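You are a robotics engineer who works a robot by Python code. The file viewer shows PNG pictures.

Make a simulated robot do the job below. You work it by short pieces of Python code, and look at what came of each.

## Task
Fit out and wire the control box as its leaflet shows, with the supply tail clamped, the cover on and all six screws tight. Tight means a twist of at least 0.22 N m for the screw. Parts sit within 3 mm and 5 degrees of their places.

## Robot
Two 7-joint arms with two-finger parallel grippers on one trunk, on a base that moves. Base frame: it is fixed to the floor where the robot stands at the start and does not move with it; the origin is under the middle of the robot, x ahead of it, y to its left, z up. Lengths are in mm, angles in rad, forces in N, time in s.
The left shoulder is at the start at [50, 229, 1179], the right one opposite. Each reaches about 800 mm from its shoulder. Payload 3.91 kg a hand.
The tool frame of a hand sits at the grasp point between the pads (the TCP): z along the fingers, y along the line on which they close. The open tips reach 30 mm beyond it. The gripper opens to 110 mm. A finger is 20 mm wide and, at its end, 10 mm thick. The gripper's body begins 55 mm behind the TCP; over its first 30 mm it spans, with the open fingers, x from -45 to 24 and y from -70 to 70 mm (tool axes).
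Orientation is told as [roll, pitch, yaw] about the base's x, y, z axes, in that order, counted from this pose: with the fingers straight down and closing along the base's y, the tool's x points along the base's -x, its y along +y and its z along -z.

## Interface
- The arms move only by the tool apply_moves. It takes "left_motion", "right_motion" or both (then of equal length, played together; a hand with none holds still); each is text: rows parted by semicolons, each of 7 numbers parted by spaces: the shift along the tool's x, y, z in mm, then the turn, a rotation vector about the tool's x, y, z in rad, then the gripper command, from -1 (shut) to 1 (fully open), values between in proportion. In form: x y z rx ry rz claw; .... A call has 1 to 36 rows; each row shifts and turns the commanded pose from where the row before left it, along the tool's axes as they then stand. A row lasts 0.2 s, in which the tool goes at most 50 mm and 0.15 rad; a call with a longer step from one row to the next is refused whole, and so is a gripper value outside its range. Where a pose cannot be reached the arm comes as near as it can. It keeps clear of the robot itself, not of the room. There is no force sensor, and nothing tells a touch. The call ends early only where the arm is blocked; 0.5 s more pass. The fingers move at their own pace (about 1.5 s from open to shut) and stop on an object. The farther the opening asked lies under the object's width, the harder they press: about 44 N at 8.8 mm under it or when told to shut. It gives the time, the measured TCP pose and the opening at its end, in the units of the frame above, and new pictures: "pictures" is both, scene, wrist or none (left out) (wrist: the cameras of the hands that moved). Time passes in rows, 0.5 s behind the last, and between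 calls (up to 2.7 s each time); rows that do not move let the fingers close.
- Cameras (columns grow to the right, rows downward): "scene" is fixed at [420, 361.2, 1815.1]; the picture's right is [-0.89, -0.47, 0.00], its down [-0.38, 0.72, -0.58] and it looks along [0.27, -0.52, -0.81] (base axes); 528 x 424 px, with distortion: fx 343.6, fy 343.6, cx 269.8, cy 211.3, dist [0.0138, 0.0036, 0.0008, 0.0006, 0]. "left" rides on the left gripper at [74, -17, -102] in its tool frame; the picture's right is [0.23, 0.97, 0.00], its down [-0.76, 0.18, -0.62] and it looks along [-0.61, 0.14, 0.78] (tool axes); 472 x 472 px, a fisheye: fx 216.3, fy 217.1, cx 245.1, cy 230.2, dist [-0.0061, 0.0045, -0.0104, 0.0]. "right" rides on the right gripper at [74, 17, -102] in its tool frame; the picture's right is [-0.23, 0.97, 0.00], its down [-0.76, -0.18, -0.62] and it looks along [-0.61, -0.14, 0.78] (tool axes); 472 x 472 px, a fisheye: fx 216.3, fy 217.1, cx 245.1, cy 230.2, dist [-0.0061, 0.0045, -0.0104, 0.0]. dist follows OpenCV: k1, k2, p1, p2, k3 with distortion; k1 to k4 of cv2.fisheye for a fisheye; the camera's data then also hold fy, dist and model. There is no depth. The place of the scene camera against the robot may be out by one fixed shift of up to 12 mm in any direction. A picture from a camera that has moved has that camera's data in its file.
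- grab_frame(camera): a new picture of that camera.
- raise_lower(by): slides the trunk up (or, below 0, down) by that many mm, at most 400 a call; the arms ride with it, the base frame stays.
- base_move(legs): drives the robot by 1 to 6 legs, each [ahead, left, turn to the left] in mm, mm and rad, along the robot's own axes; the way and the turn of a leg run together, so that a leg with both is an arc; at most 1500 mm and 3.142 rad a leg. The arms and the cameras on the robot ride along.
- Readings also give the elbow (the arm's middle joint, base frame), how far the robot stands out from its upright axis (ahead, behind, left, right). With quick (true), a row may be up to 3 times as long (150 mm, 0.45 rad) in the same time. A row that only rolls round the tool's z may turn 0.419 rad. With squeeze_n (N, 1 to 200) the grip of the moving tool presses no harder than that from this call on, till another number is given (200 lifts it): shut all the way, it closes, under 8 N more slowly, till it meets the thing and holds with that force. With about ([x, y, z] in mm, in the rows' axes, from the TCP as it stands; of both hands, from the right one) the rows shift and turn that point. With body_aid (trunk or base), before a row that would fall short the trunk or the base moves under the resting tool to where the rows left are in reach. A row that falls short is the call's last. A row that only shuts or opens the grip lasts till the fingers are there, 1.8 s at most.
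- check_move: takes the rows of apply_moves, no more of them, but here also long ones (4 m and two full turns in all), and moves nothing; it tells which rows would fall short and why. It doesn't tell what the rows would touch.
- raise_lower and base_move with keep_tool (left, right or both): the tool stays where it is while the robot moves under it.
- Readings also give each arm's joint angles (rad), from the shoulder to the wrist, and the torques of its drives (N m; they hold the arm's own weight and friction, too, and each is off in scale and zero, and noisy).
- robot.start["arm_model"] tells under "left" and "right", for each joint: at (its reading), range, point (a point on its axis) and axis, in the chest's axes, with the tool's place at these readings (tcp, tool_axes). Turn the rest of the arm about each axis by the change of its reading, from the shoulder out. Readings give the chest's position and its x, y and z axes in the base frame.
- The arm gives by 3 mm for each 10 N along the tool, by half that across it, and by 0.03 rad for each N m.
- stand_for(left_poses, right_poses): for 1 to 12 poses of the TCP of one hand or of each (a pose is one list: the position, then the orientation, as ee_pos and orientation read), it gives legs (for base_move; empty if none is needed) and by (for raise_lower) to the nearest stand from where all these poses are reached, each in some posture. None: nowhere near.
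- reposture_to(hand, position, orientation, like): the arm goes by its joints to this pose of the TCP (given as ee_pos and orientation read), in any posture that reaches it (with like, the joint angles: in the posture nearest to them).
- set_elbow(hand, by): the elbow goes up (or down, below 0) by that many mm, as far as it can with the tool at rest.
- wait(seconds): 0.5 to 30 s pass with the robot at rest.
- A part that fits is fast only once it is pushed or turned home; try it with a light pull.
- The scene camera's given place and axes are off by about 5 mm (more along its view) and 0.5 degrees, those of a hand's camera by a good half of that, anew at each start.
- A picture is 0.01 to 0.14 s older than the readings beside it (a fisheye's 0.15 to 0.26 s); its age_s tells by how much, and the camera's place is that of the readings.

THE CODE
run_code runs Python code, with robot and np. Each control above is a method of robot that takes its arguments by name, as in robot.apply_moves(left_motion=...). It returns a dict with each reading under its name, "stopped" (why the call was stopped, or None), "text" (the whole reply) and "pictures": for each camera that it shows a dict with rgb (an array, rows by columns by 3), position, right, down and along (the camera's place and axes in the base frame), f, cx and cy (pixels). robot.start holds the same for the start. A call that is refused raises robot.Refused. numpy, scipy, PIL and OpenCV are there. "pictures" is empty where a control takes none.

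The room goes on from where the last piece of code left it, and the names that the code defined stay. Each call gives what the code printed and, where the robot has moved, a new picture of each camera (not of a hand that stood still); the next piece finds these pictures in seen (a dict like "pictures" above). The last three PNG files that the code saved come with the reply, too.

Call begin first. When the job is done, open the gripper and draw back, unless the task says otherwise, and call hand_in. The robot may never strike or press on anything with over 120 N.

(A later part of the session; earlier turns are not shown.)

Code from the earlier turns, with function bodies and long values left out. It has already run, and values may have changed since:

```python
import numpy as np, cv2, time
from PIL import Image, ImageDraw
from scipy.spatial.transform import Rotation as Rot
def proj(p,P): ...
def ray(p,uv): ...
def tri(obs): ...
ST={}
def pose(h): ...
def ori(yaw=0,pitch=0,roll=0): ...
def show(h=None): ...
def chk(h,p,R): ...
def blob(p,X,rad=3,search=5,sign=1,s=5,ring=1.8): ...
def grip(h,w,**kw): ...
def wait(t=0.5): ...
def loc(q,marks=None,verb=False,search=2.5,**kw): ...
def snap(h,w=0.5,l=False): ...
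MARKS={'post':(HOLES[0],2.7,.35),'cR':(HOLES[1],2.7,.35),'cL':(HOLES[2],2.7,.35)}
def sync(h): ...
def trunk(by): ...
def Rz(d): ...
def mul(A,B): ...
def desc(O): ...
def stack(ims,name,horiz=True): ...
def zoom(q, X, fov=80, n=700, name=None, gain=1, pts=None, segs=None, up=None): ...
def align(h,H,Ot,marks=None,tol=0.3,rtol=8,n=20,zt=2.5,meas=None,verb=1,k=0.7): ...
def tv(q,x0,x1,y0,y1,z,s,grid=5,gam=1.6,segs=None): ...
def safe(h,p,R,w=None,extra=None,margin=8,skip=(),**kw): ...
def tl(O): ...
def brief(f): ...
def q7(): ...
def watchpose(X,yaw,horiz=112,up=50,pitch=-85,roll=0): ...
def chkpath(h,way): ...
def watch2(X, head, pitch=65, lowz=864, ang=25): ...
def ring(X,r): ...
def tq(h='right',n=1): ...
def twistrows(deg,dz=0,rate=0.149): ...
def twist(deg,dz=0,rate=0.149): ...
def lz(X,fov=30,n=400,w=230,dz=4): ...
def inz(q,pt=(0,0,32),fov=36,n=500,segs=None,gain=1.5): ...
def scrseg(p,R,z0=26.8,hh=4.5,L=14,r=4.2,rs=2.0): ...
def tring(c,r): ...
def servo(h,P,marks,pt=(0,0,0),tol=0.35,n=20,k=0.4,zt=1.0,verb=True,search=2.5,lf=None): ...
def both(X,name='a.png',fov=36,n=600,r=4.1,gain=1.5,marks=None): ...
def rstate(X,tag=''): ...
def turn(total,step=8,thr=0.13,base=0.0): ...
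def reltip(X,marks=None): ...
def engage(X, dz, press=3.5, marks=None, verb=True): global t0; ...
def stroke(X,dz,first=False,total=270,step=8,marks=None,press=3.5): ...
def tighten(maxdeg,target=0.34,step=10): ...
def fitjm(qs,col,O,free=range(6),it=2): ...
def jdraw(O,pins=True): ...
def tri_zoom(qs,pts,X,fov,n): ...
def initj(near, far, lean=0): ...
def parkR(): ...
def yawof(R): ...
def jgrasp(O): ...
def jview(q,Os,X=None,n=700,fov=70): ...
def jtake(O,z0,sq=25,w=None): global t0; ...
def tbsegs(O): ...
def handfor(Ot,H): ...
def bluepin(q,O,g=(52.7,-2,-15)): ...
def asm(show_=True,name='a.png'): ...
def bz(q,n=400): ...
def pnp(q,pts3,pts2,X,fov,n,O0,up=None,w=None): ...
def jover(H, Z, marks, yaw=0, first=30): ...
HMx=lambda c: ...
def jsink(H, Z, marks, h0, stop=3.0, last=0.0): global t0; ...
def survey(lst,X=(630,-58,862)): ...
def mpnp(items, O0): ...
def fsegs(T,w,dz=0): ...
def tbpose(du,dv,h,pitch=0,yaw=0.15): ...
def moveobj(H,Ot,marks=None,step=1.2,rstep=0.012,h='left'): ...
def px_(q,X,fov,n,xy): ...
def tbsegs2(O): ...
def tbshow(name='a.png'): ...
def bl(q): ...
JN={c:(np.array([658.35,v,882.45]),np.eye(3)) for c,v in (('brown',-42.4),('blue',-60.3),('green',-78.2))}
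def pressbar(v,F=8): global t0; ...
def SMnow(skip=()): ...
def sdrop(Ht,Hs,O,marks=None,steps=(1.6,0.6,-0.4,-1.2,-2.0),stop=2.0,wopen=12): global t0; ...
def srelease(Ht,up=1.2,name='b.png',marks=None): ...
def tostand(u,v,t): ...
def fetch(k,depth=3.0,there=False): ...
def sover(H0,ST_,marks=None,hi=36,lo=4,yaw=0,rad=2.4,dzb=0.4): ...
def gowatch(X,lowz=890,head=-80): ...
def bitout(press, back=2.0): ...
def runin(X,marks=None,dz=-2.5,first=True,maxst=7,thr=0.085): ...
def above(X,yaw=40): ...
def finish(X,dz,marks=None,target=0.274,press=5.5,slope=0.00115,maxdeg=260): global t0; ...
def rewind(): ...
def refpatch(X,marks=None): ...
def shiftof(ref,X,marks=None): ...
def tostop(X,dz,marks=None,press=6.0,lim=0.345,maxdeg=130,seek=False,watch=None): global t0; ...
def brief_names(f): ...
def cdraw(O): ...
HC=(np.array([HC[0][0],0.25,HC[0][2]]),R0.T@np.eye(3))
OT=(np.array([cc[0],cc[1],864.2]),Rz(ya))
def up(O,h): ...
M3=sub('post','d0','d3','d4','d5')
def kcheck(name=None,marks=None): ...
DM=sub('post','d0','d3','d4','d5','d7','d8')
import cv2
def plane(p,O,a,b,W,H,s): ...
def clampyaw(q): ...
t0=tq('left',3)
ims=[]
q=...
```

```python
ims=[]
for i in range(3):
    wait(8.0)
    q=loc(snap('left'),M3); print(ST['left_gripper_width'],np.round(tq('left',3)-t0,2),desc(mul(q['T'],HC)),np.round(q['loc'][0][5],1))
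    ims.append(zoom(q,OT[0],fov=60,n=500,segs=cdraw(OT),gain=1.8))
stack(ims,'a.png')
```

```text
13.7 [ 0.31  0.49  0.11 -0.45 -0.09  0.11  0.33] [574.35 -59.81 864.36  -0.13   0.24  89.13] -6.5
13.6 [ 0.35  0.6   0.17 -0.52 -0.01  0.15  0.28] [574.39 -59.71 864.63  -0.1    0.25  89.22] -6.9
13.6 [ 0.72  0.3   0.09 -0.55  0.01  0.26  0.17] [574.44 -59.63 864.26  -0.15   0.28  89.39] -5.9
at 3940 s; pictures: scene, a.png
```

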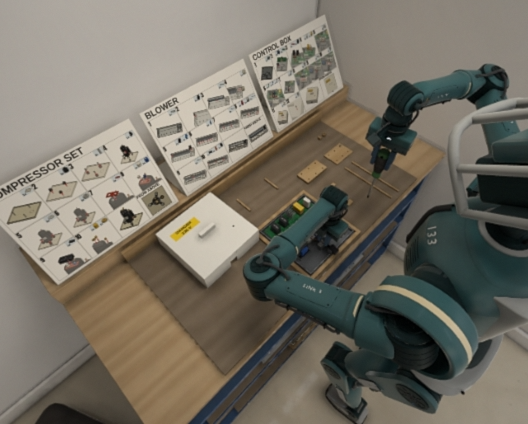

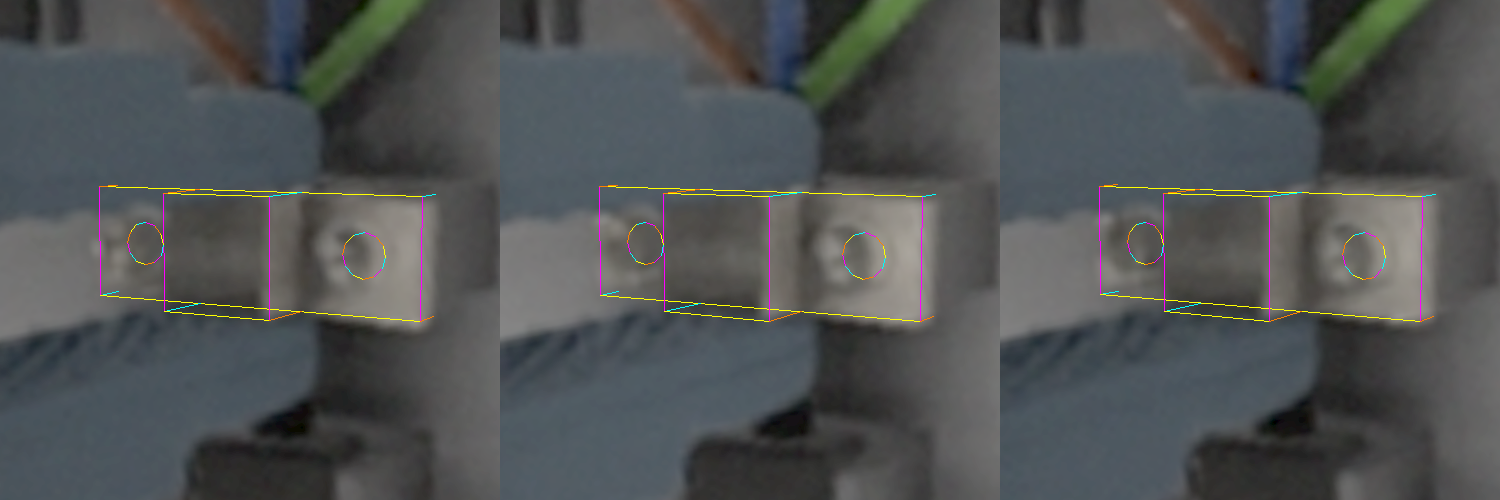

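```python
wait(10)
q=loc(snap('left'),M3,sr=8); print(ST['left_gripper_width'],np.round(tq('left',3)-t0,2),desc(mul(q['T'],HC)),np.round(q['loc'][0],1))
grip('left',24); wait(0.5)
trunk(6); trunk(34)
sync('left')
grip('left',100)
safe('left',(650,-45,950),ori(0),w=105)
q2=loc(snap('left'),DM,verb=True,search=4,sr=(1,1,10),sp=1.5)
print(clampyaw(q2))
zoom(q2,(590,-60,860),fov=130,n=800,gain=1.2,name='b.png',segs=cdraw(OT))
```

```text
13.5 [ 0.26  0.07 -0.08 -0.5   0.07  0.12  0.13] [574.44 -59.58 864.44  -0.2    0.42  89.47] [-1.1 -0.2  0.3 -1.4 -2.7 -6.3]
loc ['post', 'd3', 'd4', 'd5', 'd7'] [-0.55 -0.18  0.21 -0.22 -0.34 -6.74] res 0.26
[(-1.25, 7.48), (-1.36, -6.63)]
at 3961 s; pictures: scene, right, left, b.png
```

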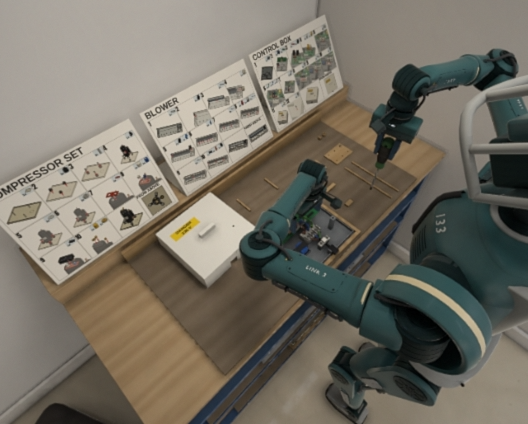

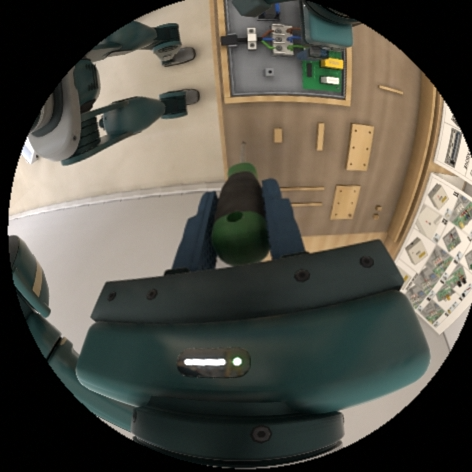

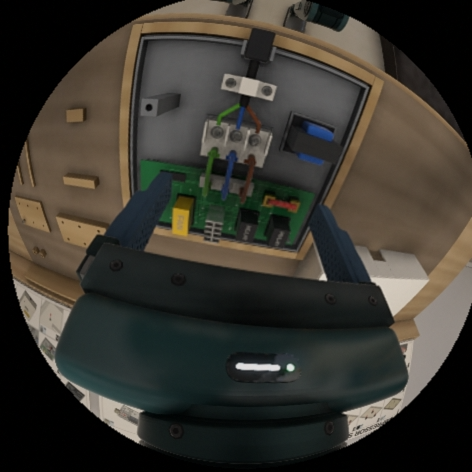

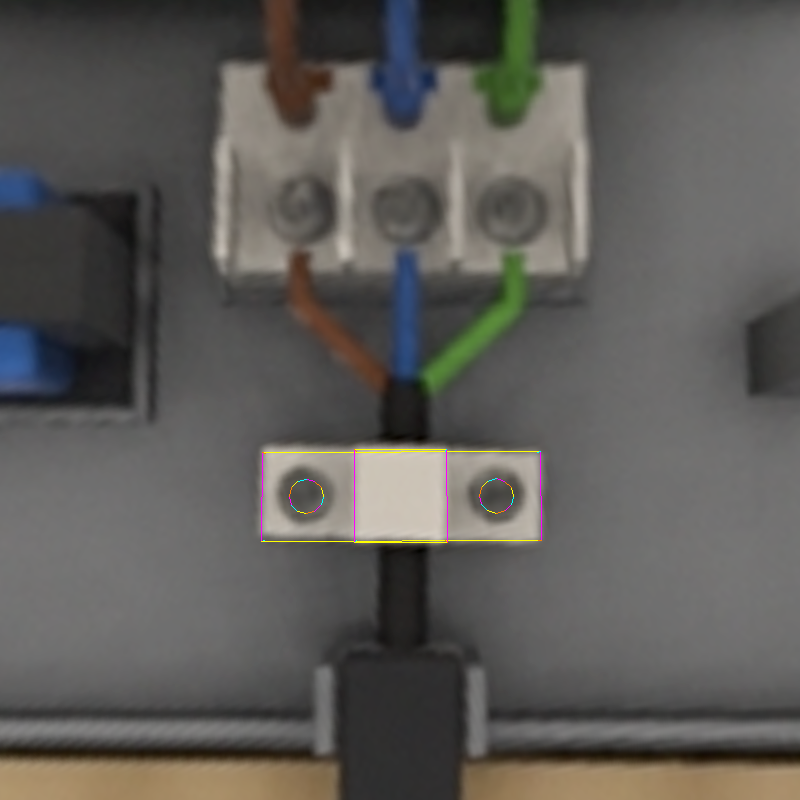

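```python
print(type(JN), JN if not callable(JN) else '')
brief(survey)
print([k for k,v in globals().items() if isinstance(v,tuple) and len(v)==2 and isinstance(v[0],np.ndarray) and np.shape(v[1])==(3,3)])
```

```text
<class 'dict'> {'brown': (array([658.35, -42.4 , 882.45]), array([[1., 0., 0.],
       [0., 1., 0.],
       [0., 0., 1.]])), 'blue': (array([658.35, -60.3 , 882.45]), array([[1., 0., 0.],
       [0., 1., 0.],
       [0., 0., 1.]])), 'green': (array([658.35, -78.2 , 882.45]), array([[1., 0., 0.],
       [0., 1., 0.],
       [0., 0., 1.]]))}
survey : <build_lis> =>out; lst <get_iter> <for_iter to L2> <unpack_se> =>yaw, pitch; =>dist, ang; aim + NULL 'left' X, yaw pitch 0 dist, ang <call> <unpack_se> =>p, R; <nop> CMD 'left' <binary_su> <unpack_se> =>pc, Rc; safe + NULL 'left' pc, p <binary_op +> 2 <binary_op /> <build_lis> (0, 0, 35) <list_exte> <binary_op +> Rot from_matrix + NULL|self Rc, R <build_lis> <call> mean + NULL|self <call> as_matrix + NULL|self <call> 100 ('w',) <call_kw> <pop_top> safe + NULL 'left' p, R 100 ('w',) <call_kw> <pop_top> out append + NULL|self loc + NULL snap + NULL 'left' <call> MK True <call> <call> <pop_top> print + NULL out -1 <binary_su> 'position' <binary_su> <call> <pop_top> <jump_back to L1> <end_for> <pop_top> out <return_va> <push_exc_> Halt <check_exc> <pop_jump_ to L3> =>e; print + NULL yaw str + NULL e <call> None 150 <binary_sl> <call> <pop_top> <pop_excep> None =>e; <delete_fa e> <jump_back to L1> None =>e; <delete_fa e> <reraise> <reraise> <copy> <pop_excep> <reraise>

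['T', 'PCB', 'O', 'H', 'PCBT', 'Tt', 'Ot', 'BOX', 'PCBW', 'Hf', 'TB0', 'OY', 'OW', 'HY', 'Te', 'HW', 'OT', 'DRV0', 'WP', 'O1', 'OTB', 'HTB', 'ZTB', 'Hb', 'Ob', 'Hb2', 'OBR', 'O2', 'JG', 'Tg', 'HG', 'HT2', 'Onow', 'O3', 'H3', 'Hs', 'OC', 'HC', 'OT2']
at 3961 s; pictures: none, as the robot has not moved
```

```python
MK=DM
sg=[]
for k,O_ in JN.items(): sg+=jdraw(O_,False)
qs=survey([(100,50,170,22),(20,40,170,22)],X=(660,-58,865))
ims=[]
for q in qs:
    q=loc(q,DM,verb=True,search=4,sr=(1,1,10),sp=1.5)
    ims.append(zoom(q,(662,-60,866),fov=110,n=700,gain=1.4,up=(0,0,1),segs=sg))
stack(ims,'a.png')
ims=[zoom(q,(700,-60,860),fov=230,n=800,gain=1.4,up=(0,0,1)) for q in qs]
stack(ims,'b.png')
```

```text
100 too close (-17.3, 'pcbparts')
20 too close (-11.5, 'pcbparts')
Traceback (most recent call last):
  File "code297", line 9, in <module>
    stack(ims,'a.png')
    ~~~~~^^^^^^^^^^^^^
ValueError: max() iterable argument is empty
at 3964 s; pictures: scene, left
```

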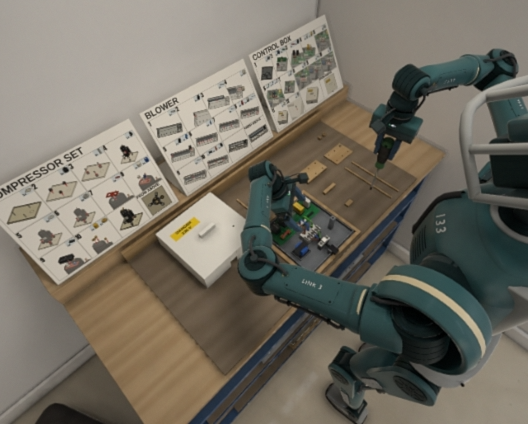

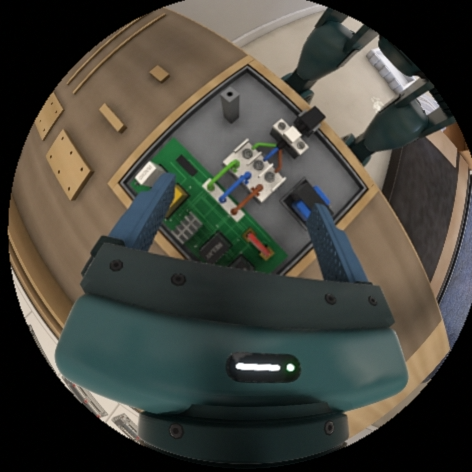

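```python
show('left')
qa_=loc(snap('left'),DM,verb=True,search=4,sr=(1,1,10),sp=1.5)
gowatch((655,-58,866),lowz=895)
qb_=loc(snap('left'),DM,verb=True,search=4,sr=(1,1,10),sp=1.5)
show('left')
ims=[zoom(q,(658,-60,866),fov=100,n=700,gain=1.4,up=(0,0,1),segs=sg) for q in (qa_,qb_)]
stack(ims,'a.png')
zoom(qb_,(690,-60,860),fov=200,n=900,gain=1.4,up=(0,0,1),name='b.png')
```

```text
left [675.2 -32.5 963. ] rpy [-6.  31.9 32.1] w 99.7 q [ 1.25  0.32 -1.42  1.18 -1.31  1.49 -1.75] el [ 538.  249. 1154.]
loc ['post', 'd3', 'd4', 'd5', 'd7'] [-0.34  0.12 -0.27  0.09  0.04 -5.17] res 0.15
loc ['post', 'd4', 'd5'] [-0.46 -1.04 -1.05  0.   -0.05 -8.33] res 0.04
left [624.8  23.6 916.8] rpy [ -0.   58.1 100. ] w 99.7 q [ 0.77  0.88 -1.29  1.78 -1.26  0.56 -1.07] el [ 402.  397. 1098.]
at 3971 s; pictures: scene, left, a.png, b.png
```

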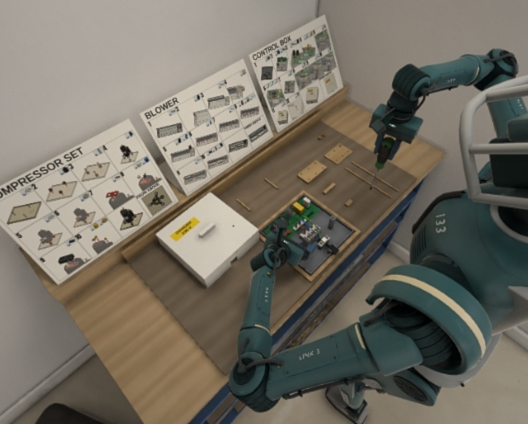

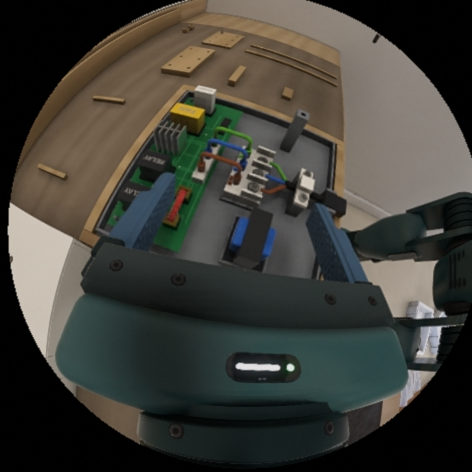

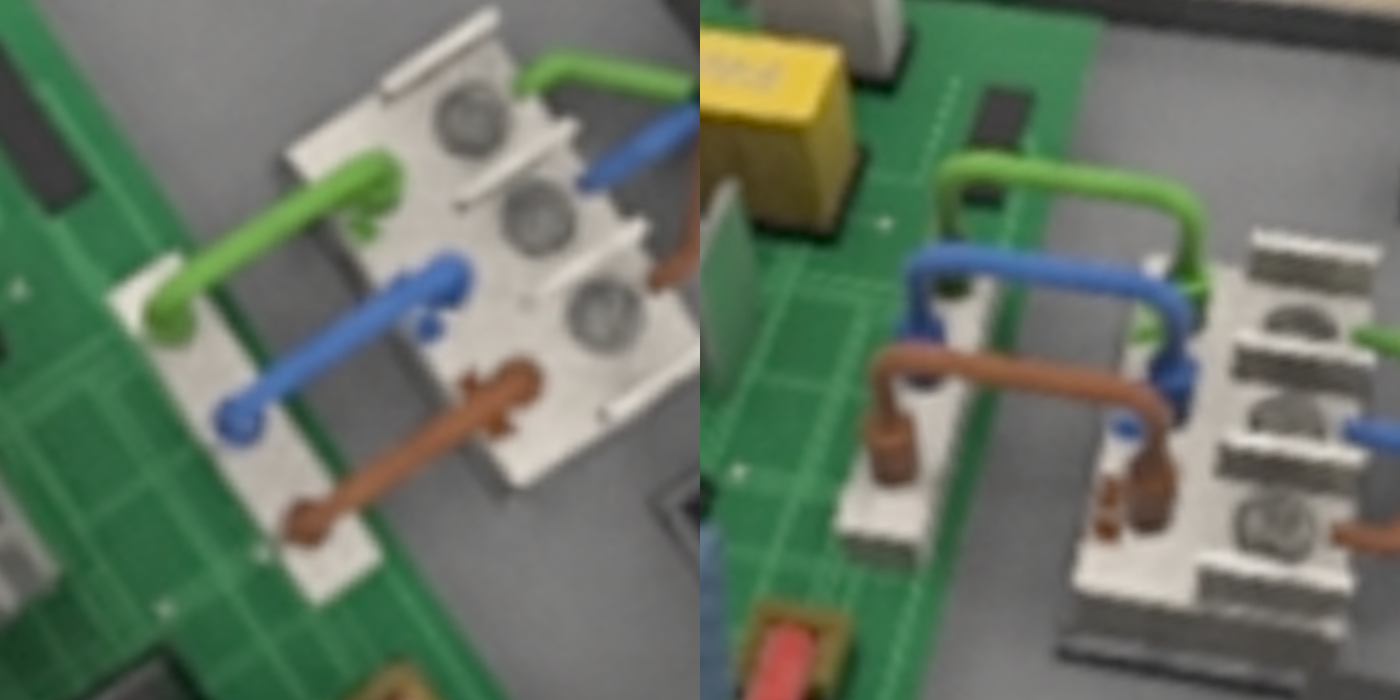

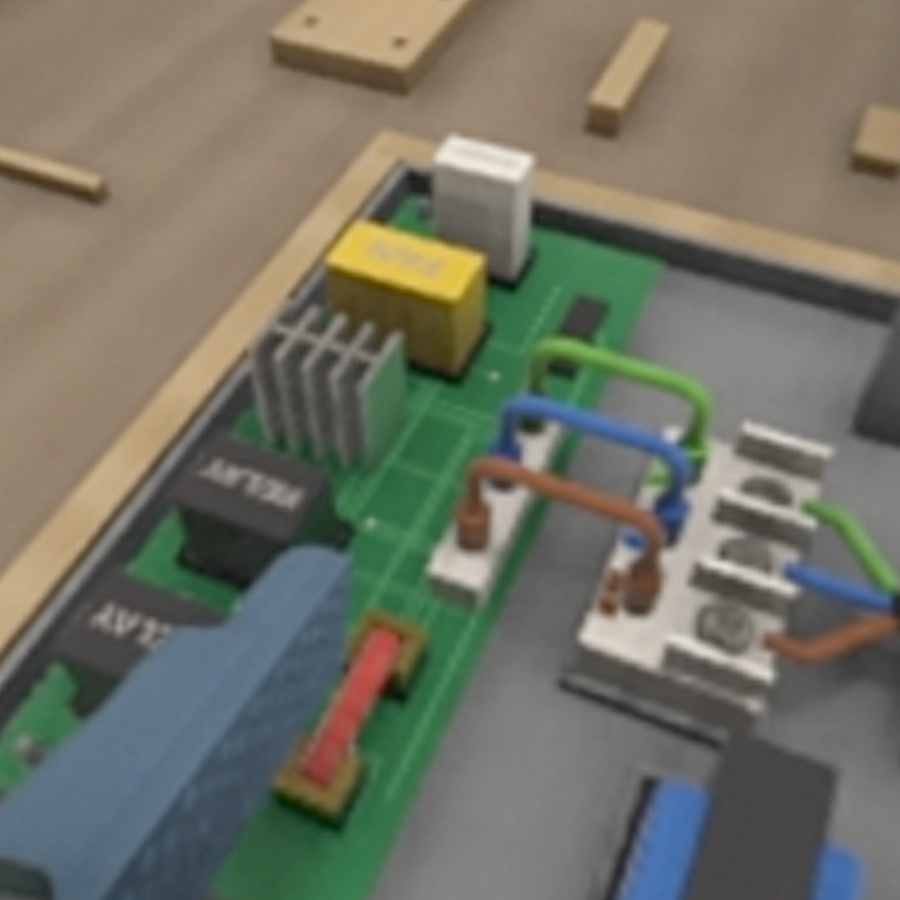

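```python
print(len(sg), [np.shape(s) for s in sg][:5])
for k in JN:
    try:
        r=fitjm([qa_,qb_,q2],k,JN[k])
        O_=r if isinstance(r[1],np.ndarray) and np.shape(r[1])==(3,3) else r[0]
        print(k,desc(O_),'nominal',JN[k][0])
    except Exception as e: print(k,'ERR',e)
pts=[]
for k,(p_,_) in JN.items(): pts+=[p_,p_+[-10,0,0],p_+[10,0,0]]
zoom(qb_,(658,-60,866),fov=100,n=700,gain=1.4,up=(0,0,1),pts=np.array(pts),name='a.png')
```

```text
18 [(3,), (3,), (3,), (3,), (3,)]
brown [658.64 -42.32 883.9   -0.14  -1.9    0.24] nominal [658.35 -42.4  882.45]
blue [659.56 -60.11 883.63  -2.69   2.33  -0.15] nominal [658.35 -60.3  882.45]
green [659.98 -76.65 883.31  -7.47   4.43  -0.46] nominal [658.35 -78.2  882.45]
at 3971 s; pictures: a.png
```

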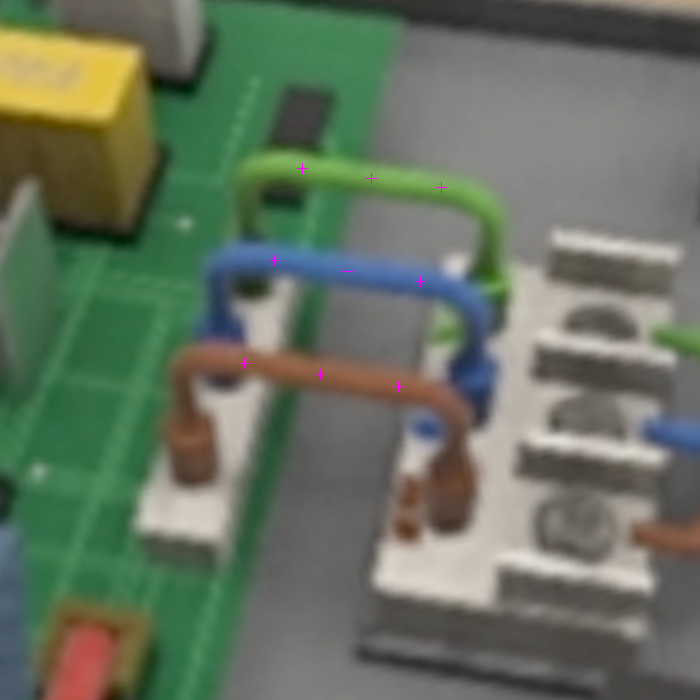

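```python
pts=[]
for k,(p_,_) in JN.items(): pts+=[p_,p_+[-12,0,0],p_+[12,0,0],p_+[-18.6,0,-20],p_+[18.6,0,-20]]
pts=np.array(pts)
ims=[zoom(q,(658,-60,870),fov=70,n=600,gain=1.4,pts=pts) for q in (q2,qa_)]
stack(ims,'a.png')
```

```text
at 3971 s; pictures: a.png
```

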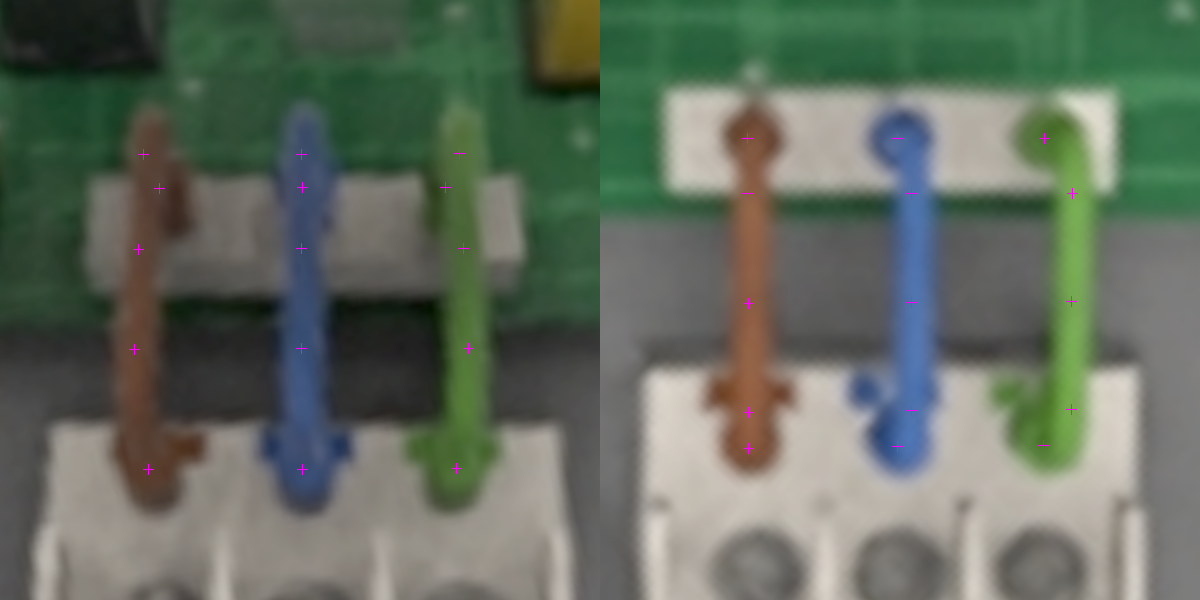

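```python
p,R=pose('left')
safe('left',p+[0,30,50],ori(100,30))
safe('left',(640,20,1010),ori(30),w=100)
CQ=[]
for p_,R_ in [((760,150,1020),ori(0,20)),((880,190,1000),ori(0)),((820,60,990),ori(60,0)),((840,270,1000),ori(-20,0))]:
    print(chk('left',p_,R_)[:80])
    safe('left',p_,R_,w=105)
    CQ.append(snap('left')); print(CQ[-1]['position'])
stack([Image.fromarray(q['rgb']) for q in CQ],'a.png')
```

```text
every row is in reach
[ 723.367  132.352 1142.215]
left hand would fall short: row 3, 4 (row 3: joint 7 at its end (1 is at the sho
Traceback (most recent call last):
  File "code301", line 7, in <module>
    safe('left',p_,R_,w=105)
    ~~~~^^^^^^^^^^^^^^^^^^^^
Halt: left hand would fall short: row 3, 4 (row 3: joint 7 at its end (1 is at the shoulder); short by 11.0 mm and 0.035 rad; no clear posture reaches the last pose from here; it does with the base 100.0 mm ahead and 0.0 to the left; it does with the tool turned by [-0.157, -0.506, 0.0] rad about the base axes; with body_aid the robot looks for a place from which the rows are in reach)
at 3977 s; pictures: scene, left
```

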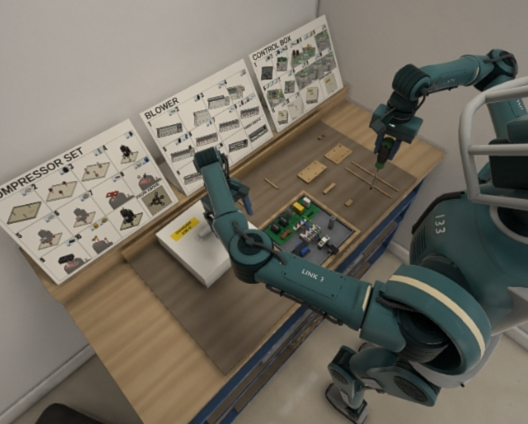

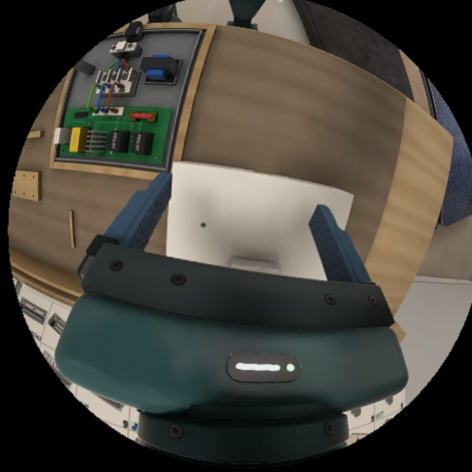

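```python
show('left')
for p_,R_ in [((850,180,1010),ori(90)),((850,100,1000),ori(90)),((830,260,1000),ori(90,20)),((700,190,1000),ori(30,0)),((660,190,960),ori(10,-10))]:
    c_=chk('left',p_,R_); print(c_[:100])
    if not c_.startswith('every'): continue
    safe('left',p_,R_,w=105)
    CQ.append(snap('left')); print(CQ[-1]['position'])
stack([Image.fromarray(q['rgb']) for q in CQ[1:4]],'a.png')
stack([Image.fromarray(q['rgb']) for q in CQ[4:]],'b.png')
```

```text
left [ 760.5  149.7 1020. ] rpy [ 0.  19.7 -0.1] w 104.8 q [ 1.5   0.37 -1.59  0.83 -1.44  1.8  -2.67] el [ 546.  262. 1222.]
every row is in reach
[ 866.131  104.872 1112.149]
every row is in reach
[ 866.344   26.329 1105.099]
every row is in reach
[ 847.498  220.854 1123.513]
every row is in reach
[ 642.805  138.914 1102.481]
every row is in reach
[ 572.891  154.412 1048.808]
at 3989 s; pictures: scene, left, a.png, b.png
```

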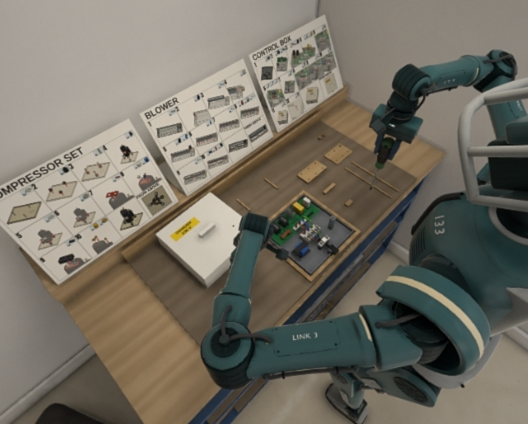

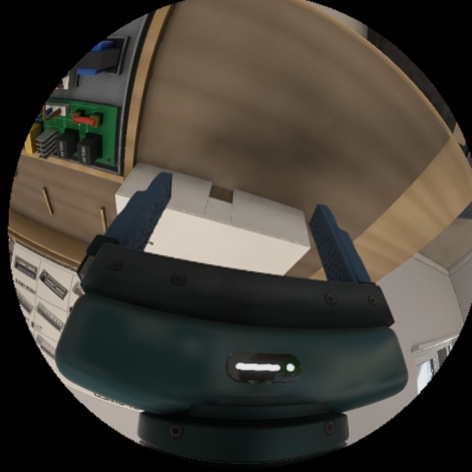

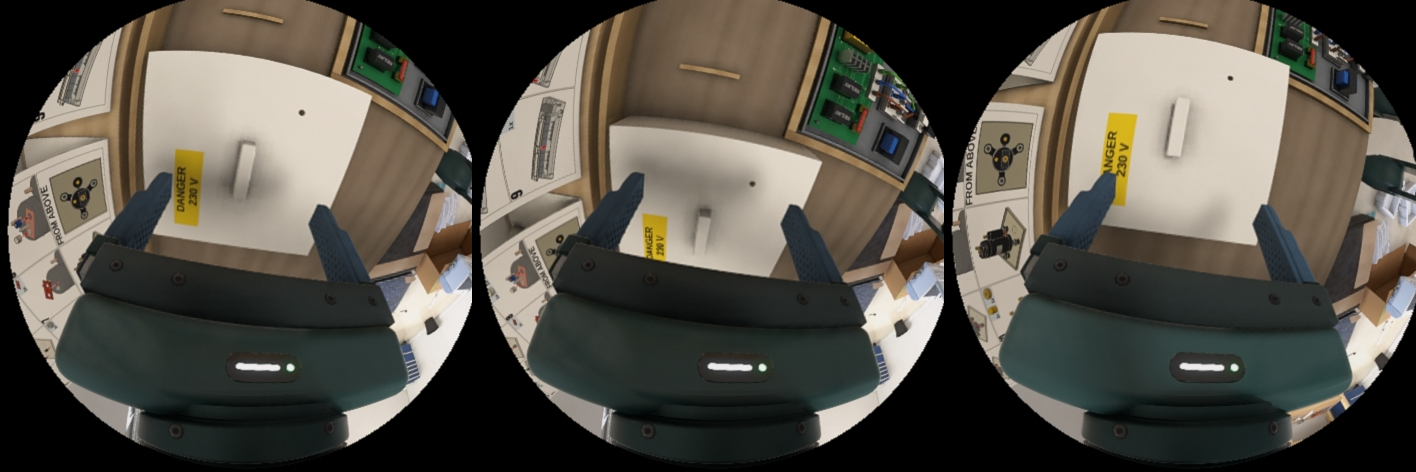

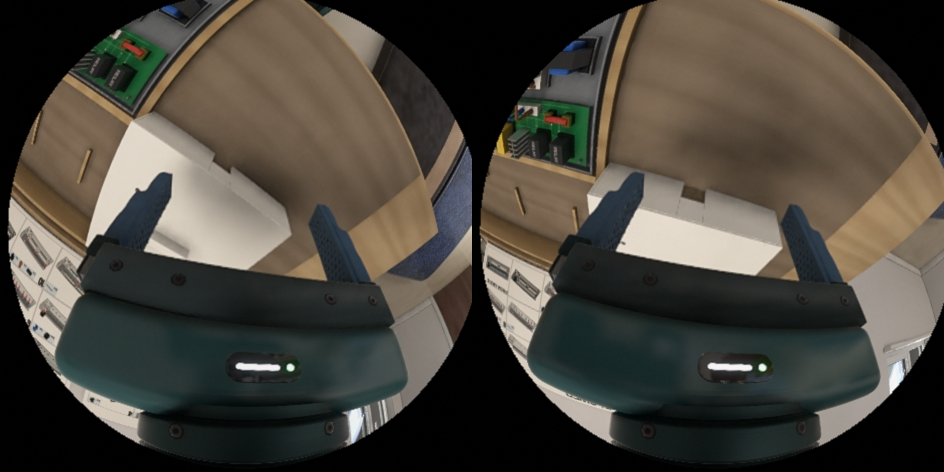

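```python
obs=[(CQ[0],(203,225)),(CQ[1],(301.5,112.5)),(CQ[2],(752-472,183.5)),(CQ[3],(1230-944,78))]
r=tri(obs); print(r); Xh=r[0]
for it in range(2):
    obs=[(q,blob(q,Xh,2.7,3,1)[1]) for q in CQ[:4]]
    r=tri(obs); Xh=r[0]; print(r)
zt=Xh[2]
ims=[tv(q,715,975,55,315,zt,3,grid=20,gam=1.0) for q in (CQ[1],CQ[3])]
stack(ims,'a.png')
zoom(CQ[5],(730,185,860),fov=280,n=1000,up=(0,0,1),name='b.png')
```

```text
(array([807.56 , 117.579, 895.351]), [0.1, 0.3, 0.2, 0.4])
(array([807.524, 117.407, 894.971]), [0.3, 0.4, 0.4, 0.3])
(array([807.525, 117.406, 894.966]), [0.3, 0.4, 0.4, 0.3])
at 3989 s; pictures: a.png, b.png
```

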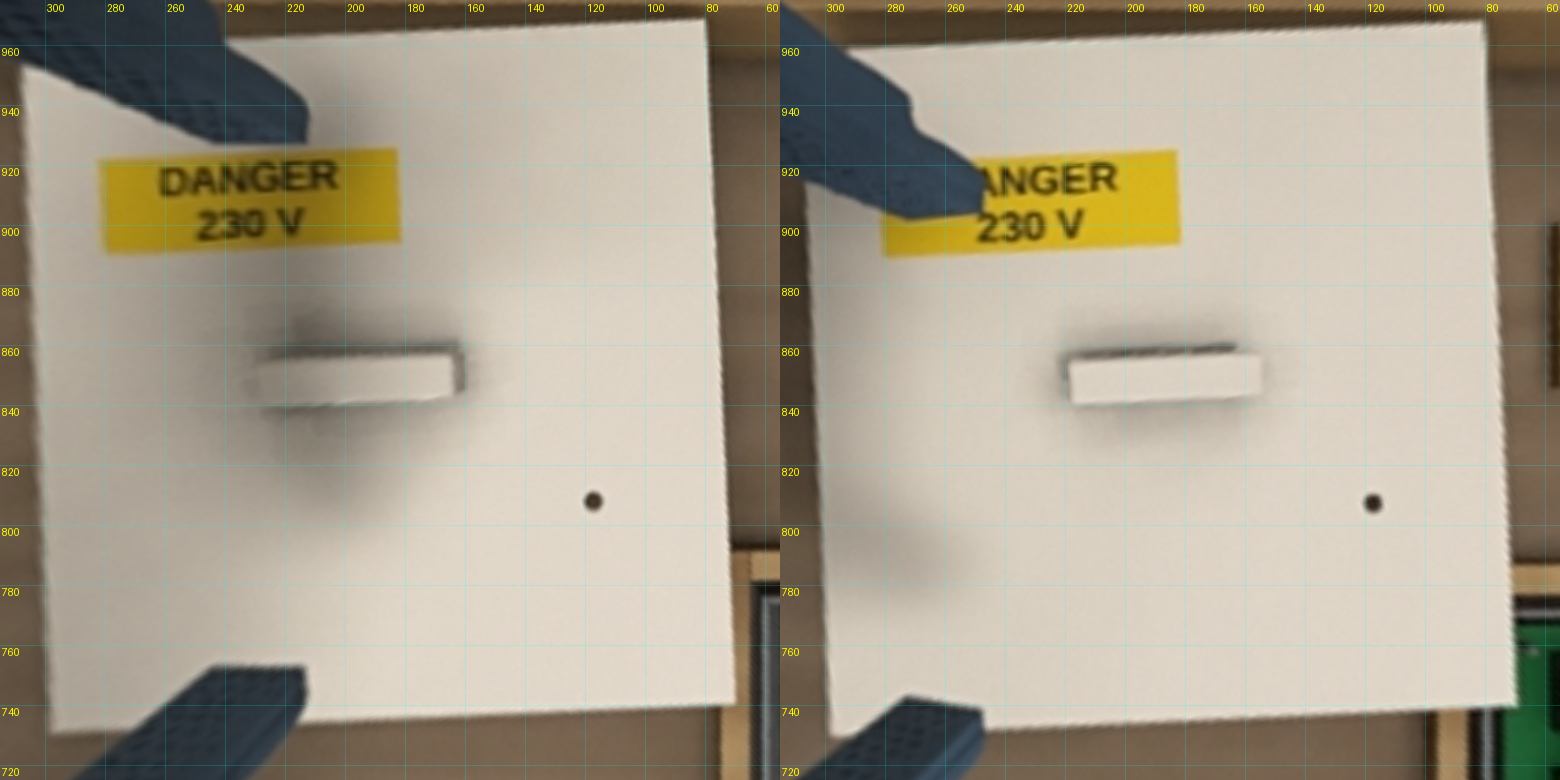

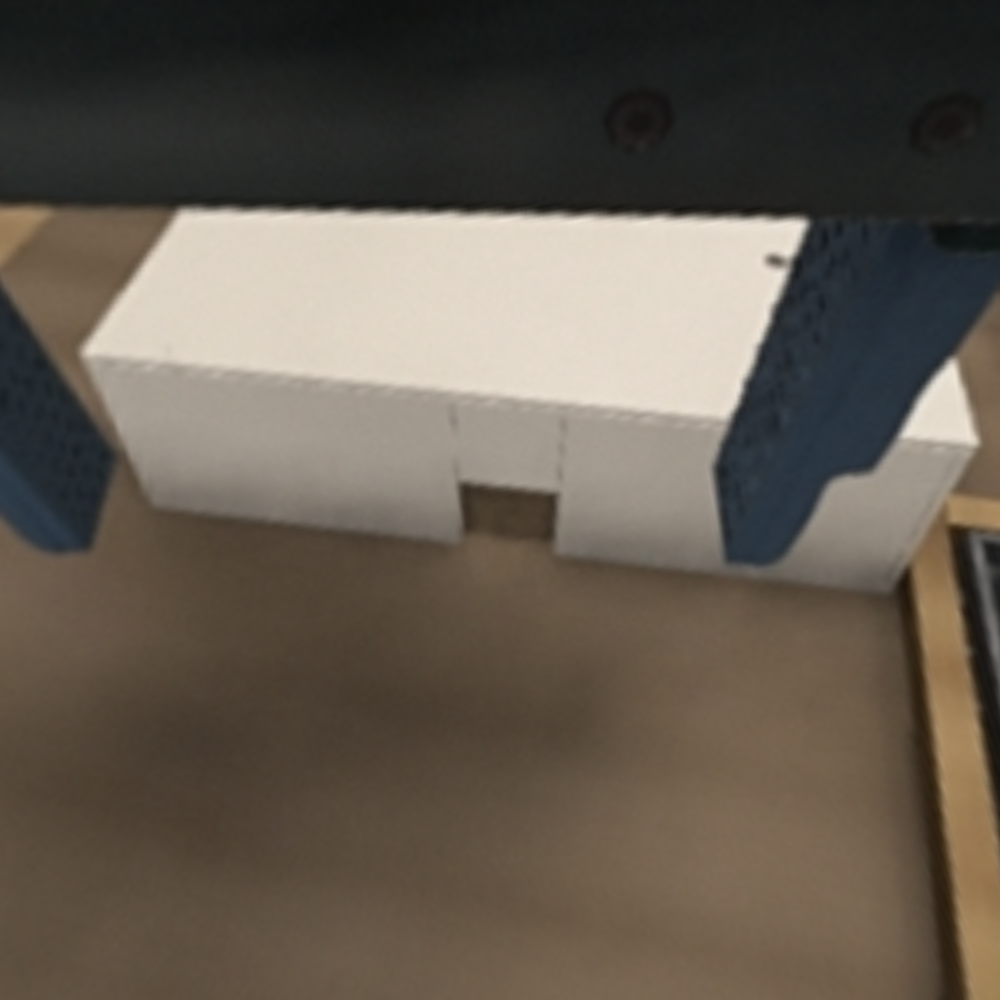

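```python
safe('left',(680,60,1020),ori(20),w=105)
TQ=[]
for p_,R_ in [((640,-10,1010),ori(10)),((690,-45,1000),ori(0)),((645,-20,1010),ori(90)),((645,40,1000),ori(90,10))]:
    c_=chk('left',p_,R_); print(c_[:100])
    if not c_.startswith('every'): continue
    safe('left',p_,R_,w=105)
    TQ.append(loc(snap('left'),DM,verb=True,search=4,sr=(1,1,10),sp=1.5)); print(TQ[-1]['position'])
tv(TQ[1],505,785,-200,80,849,4,grid=10,gam=1.5).save('a.png')
tv(TQ[2],505,785,-200,80,849,4,grid=10,gam=1.5).save('b.png')
```

```text
every row is in reach
loc ['post', 'd4', 'd5'] [ 0.04  0.08  1.41  0.07  0.06 -6.43] res 0.31
[ 567.101  -41.956 1113.392]
every row is in reach
loc ['post', 'd3', 'd4', 'd7', 'd8'] [-0.92 -0.43  0.01 -0.05  0.   -6.97] res 0.26
[ 611.491  -60.824 1101.484]
every row is in reach
loc ['post', 'd0', 'd3', 'd4', 'd5', 'd7'] [-0.64  0.01 -0.69 -0.33 -0.07 -6.5 ] res 0.26
[ 660.452  -94.991 1111.182]
every row is in reach
loc ['post', 'd4', 'd5', 'd7', 'd8'] [ 0.01 -1.09 -0.63 -0.23 -0.23 -4.92] res 0.27
[ 661.195  -17.173 1116.546]
at 3998 s; pictures: scene, left, a.png, b.png
```

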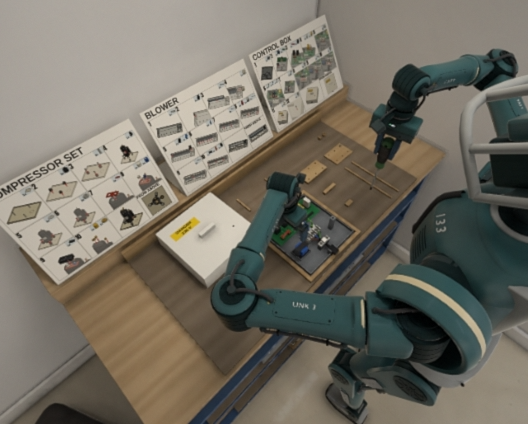

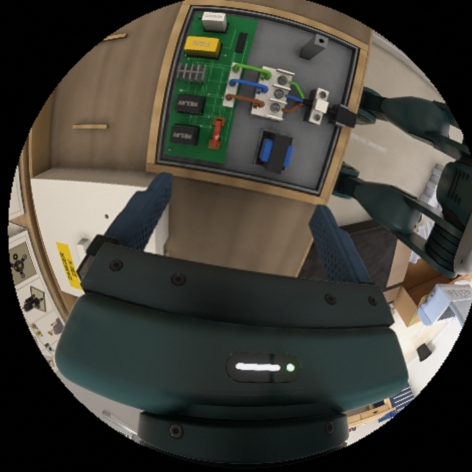

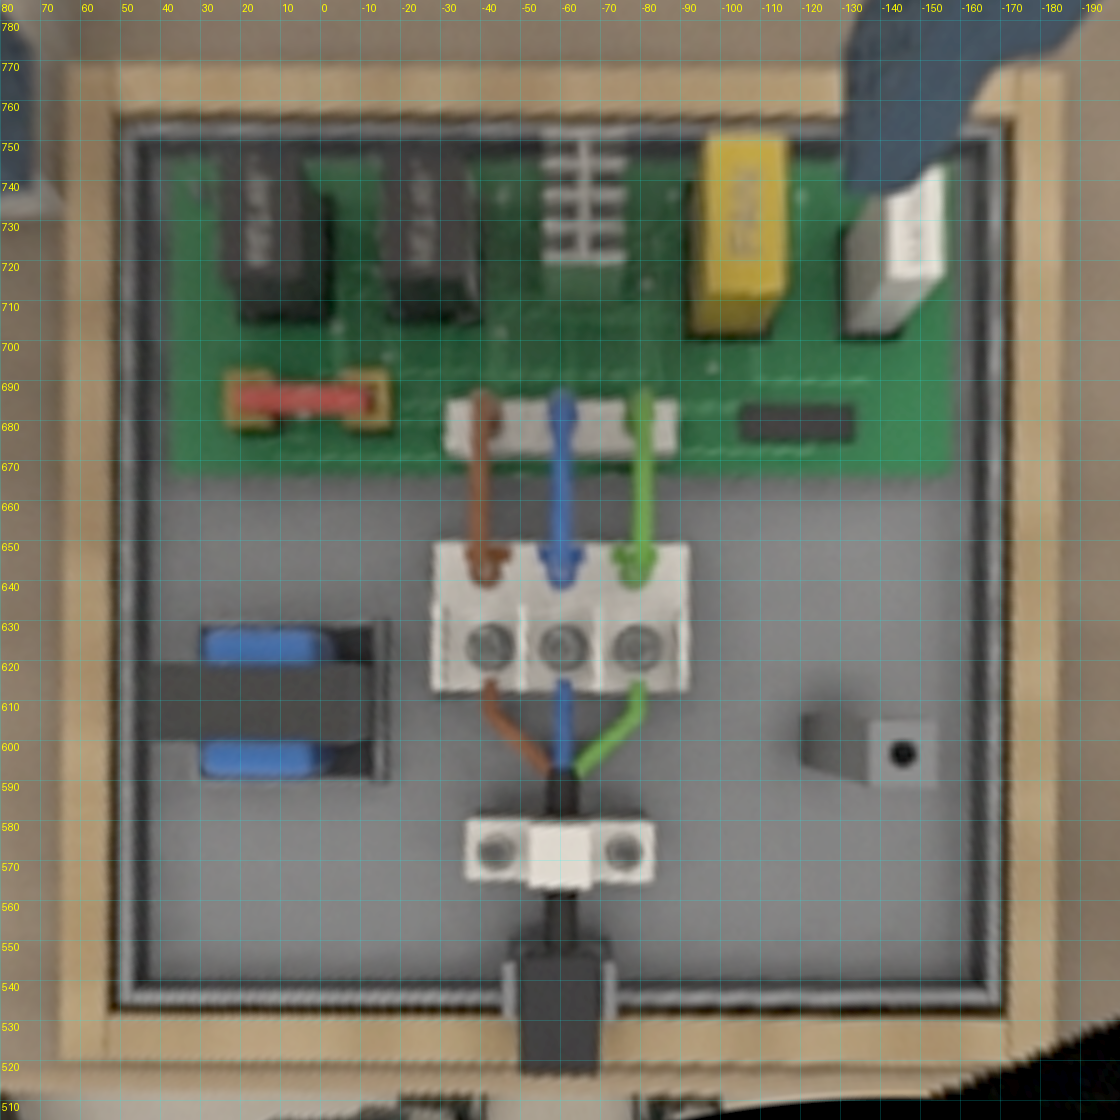

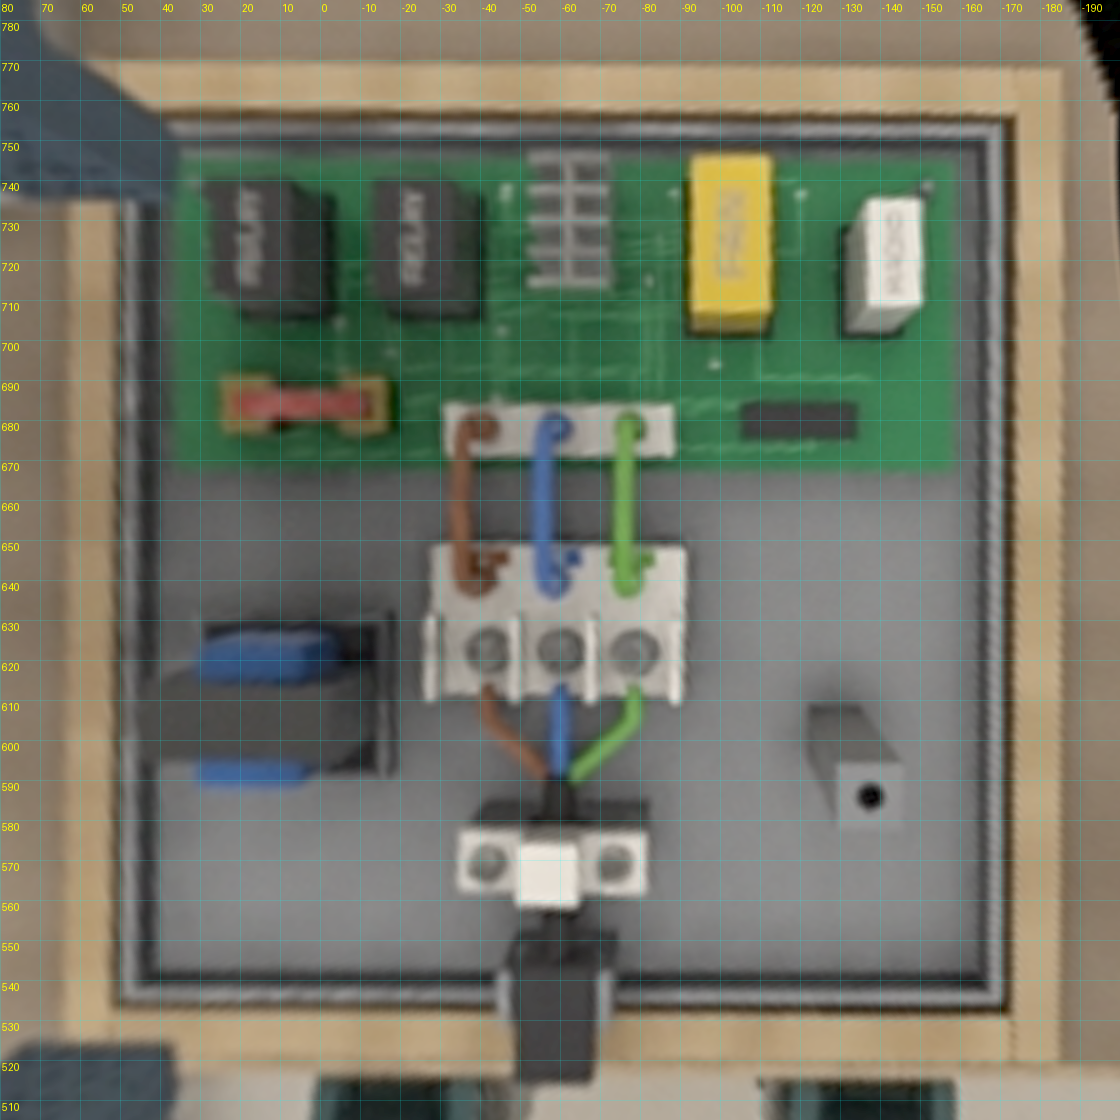

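```python
from scipy.optimize import least_squares
from scipy.ndimage import gaussian_filter1d
def samp(q,P):
    uv=proj(q,P.reshape(-1,3)).astype(np.float32)
    ok=np.hypot(uv[:,0]-245,uv[:,1]-230)<226
    ok&=(uv[:,1]>2)&(uv[:,0]>2)&(uv[:,0]<469)
    im=cv2.remap(q['rgb'].astype(np.float32),uv[:,0].reshape(-1,1),uv[:,1].reshape(-1,1),cv2.INTER_LINEAR).reshape(-1,3)
    return im,ok,uv
def cvedges(q,O,h=114,rng=5):
    out=[]; ts=np.arange(-rng,rng+.01,0.1)
    for n in ((1,0),(-1,0),(0,1),(0,-1)):
        n3=np.array([n[0],n[1],0.]); t3=np.array([-n[1],n[0],0.])
        for s in np.arange(-108,109,6.):
            P=(n3*h+t3*s)[None]+ts[:,None]*n3
            im,ok,uv=samp(q,O[0]+P@O[1].T)
            if not ok.all(): continue
            a=im[:12].mean(0); b=im[-12:].mean(0)
            if a[2]<85 or a[0]<a[2] or a[0]>1.35*a[2] or a[2]-b[2]<35 or b[2]>b[0]+6: continue
            f=im[:,2]; g=-np.gradient(gaussian_filter1d(f,2)); w=np.clip(g-0.4*g.max(),0,None)
            t=(ts*w).sum()/w.sum()
            if np.sqrt(((ts-t)**2*w).sum()/w.sum())>1.0: continue
            Pw=O[0]+O[1]@(n3*(h+t)+t3*s)
            out.append((n3,ray(q,proj(q,Pw)[0]).reshape(3),q['position']))
    return out
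def cvmk(x): return (np.array(x[:3]),Rot.from_rotvec([x[4]*1e-3,x[5]*1e-3,0]).as_matrix()@Rz(x[3]))
def cvres(E,O,hx,hy):
    r=[]
    for n3,d,c in E:
        cl=O[1].T@(c-O[0]); dl=O[1].T@d; P=cl-dl*cl[2]/dl[2]
        r.append(P@n3-(hx if n3[0] else hy))
    return np.array(r)
x=np.array([849.5,189,895,2.3,0,0]); hx=hy=114
for it in range(3):
    O_=cvmk(x); E=sum([cvedges(q,O_) for q in (CQ[1],CQ[3])],[])
    s=least_squares(lambda y:cvres(E,cvmk([y[0],y[1],y[5],y[2],0,0]),y[3],y[4]).tolist()+[(y[5]-895)/0.3],[x[0],x[1],x[3],114,114,895],loss='soft_l1',f_scale=0.3)
    x=np.array([s.x[0],s.x[1],s.x[5],s.x[2],0,0]); print(len(E),s.x.round(2),np.std(s.fun).round(2))
OCV=cvmk(x)
print('hole',OCV[1].T@(Xh-OCV[0]))
# handle corners from the rectified views
def tvp(px,py): return np.array([975-py/3,315-px/3,zt])
hc={}
for k,(a,b) in {'FR':((454,354),(1262-780,353)),'NR':((455,397),(1263-780,396)),'FL':((256,362),(1070-780,361)),'NL':((259,406),(1072-780,405))}.items():
    r=tri([(CQ[1],proj(CQ[1],tvp(*a))[0]),(CQ[3],proj(CQ[3],tvp(*b))[0])]); print(k,(OCV[1].T@(r[0]-OCV[0])).round(1),r[1])
```

```text
235 [849.02 188.99   2.62 114.51 114.47 894.58] 0.34
235 [849.03 188.98   2.61 114.51 114.47 894.55] 0.34
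235 [849.03 188.98   2.61 114.51 114.47 894.55] 0.34
hole [-44.717 -69.613   0.415]
FR [  6.8 -30.2  16.7] [0.6, 0.6]
NR [ -6.5 -29.8  16.7] [0.6, 0.6]
FL [ 7.  29.4 19.4] [0.6, 0.7]
NL [-6.4 29.4 18.9] [0.6, 0.7]
at 3998 s; pictures: none, as the robot has not moved
```

```python
def rimpts(q,O,h=108.5,rng=3.5):
    out=[]; ts=np.arange(-rng,rng+.01,0.1)
    for n in ((1,0),(-1,0),(0,1),(0,-1)):
        n3=np.array([n[0],n[1],0.]); t3=np.array([-n[1],n[0],0.])
        for s in np.arange(-102,103,6.):
            if n==(-1,0) and abs(s)<20: continue
            P=(n3*h+t3*s)[None]+ts[:,None]*n3
            im,ok,uv=samp(q,O[0]+P@O[1].T)
            if not ok.all(): continue
            f=gaussian_filter1d(im[:,2],2); k=f.argmax()
            if k<12 or k>len(ts)-12: continue
            c_=im[k]
            if np.ptp(c_)>14 or f[k]-max(f[:k].min(),f[k:].min())<18: continue
            lo=max(f[:k].min(),f[k:].min()); w=np.clip(f-(lo+0.4*(f[k]-lo)),0,None)
            t=(ts*w).sum()/w.sum()
            Pw=O[0]+O[1]@(n3*(h+t)+t3*s)
            out.append((n3,ray(q,proj(q,Pw)[0]).reshape(3),q['position']))
    return out
for qs_ in ([TQ[0]],[TQ[1]],[TQ[2]],[TQ[3]],TQ):
    x=np.array([644.3,-59.9,848.5,0.1,0,0])
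    for it in range(2):
        O_=cvmk(x); E=sum([rimpts(q,O_) for q in qs_],[])
        s=least_squares(lambda y:cvres(E,cvmk([y[0],y[1],y[5],y[2],0,0]),y[3],y[4]).tolist()+[(y[5]-848.5)/0.5,(y[3]-y[4])/0.1],[x[0],x[1],x[3],108.5,108.5,848.5],loss='soft_l1',f_scale=0.3)
        x=np.array([s.x[0],s.x[1],s.x[5],s.x[2],0,0])
    print(len(E),s.x.round(2),np.std(s.fun).round(2))
ORIM=cvmk(x)
print('post in rim frame',ORIM[1].T@(MARKS['post'][0]-ORIM[0]))
```

```text
103 [643.87 -59.75  -0.07 108.98 108.93 848.5 ] 0.15
121 [644.11 -60.26  -0.12 108.59 108.6  848.5 ] 0.15
130 [644.29 -60.6   -0.12 108.41 108.4  848.5 ] 0.13
127 [644.12 -60.04  -0.08 108.49 108.48 848.5 ] 0.11
475 [644.11 -60.25  -0.1  109.25 109.26 846.76] 0.32
post in rim frame [-44.699 -69.67   49.635]
at 3998 s; pictures: none, as the robot has not moved
```

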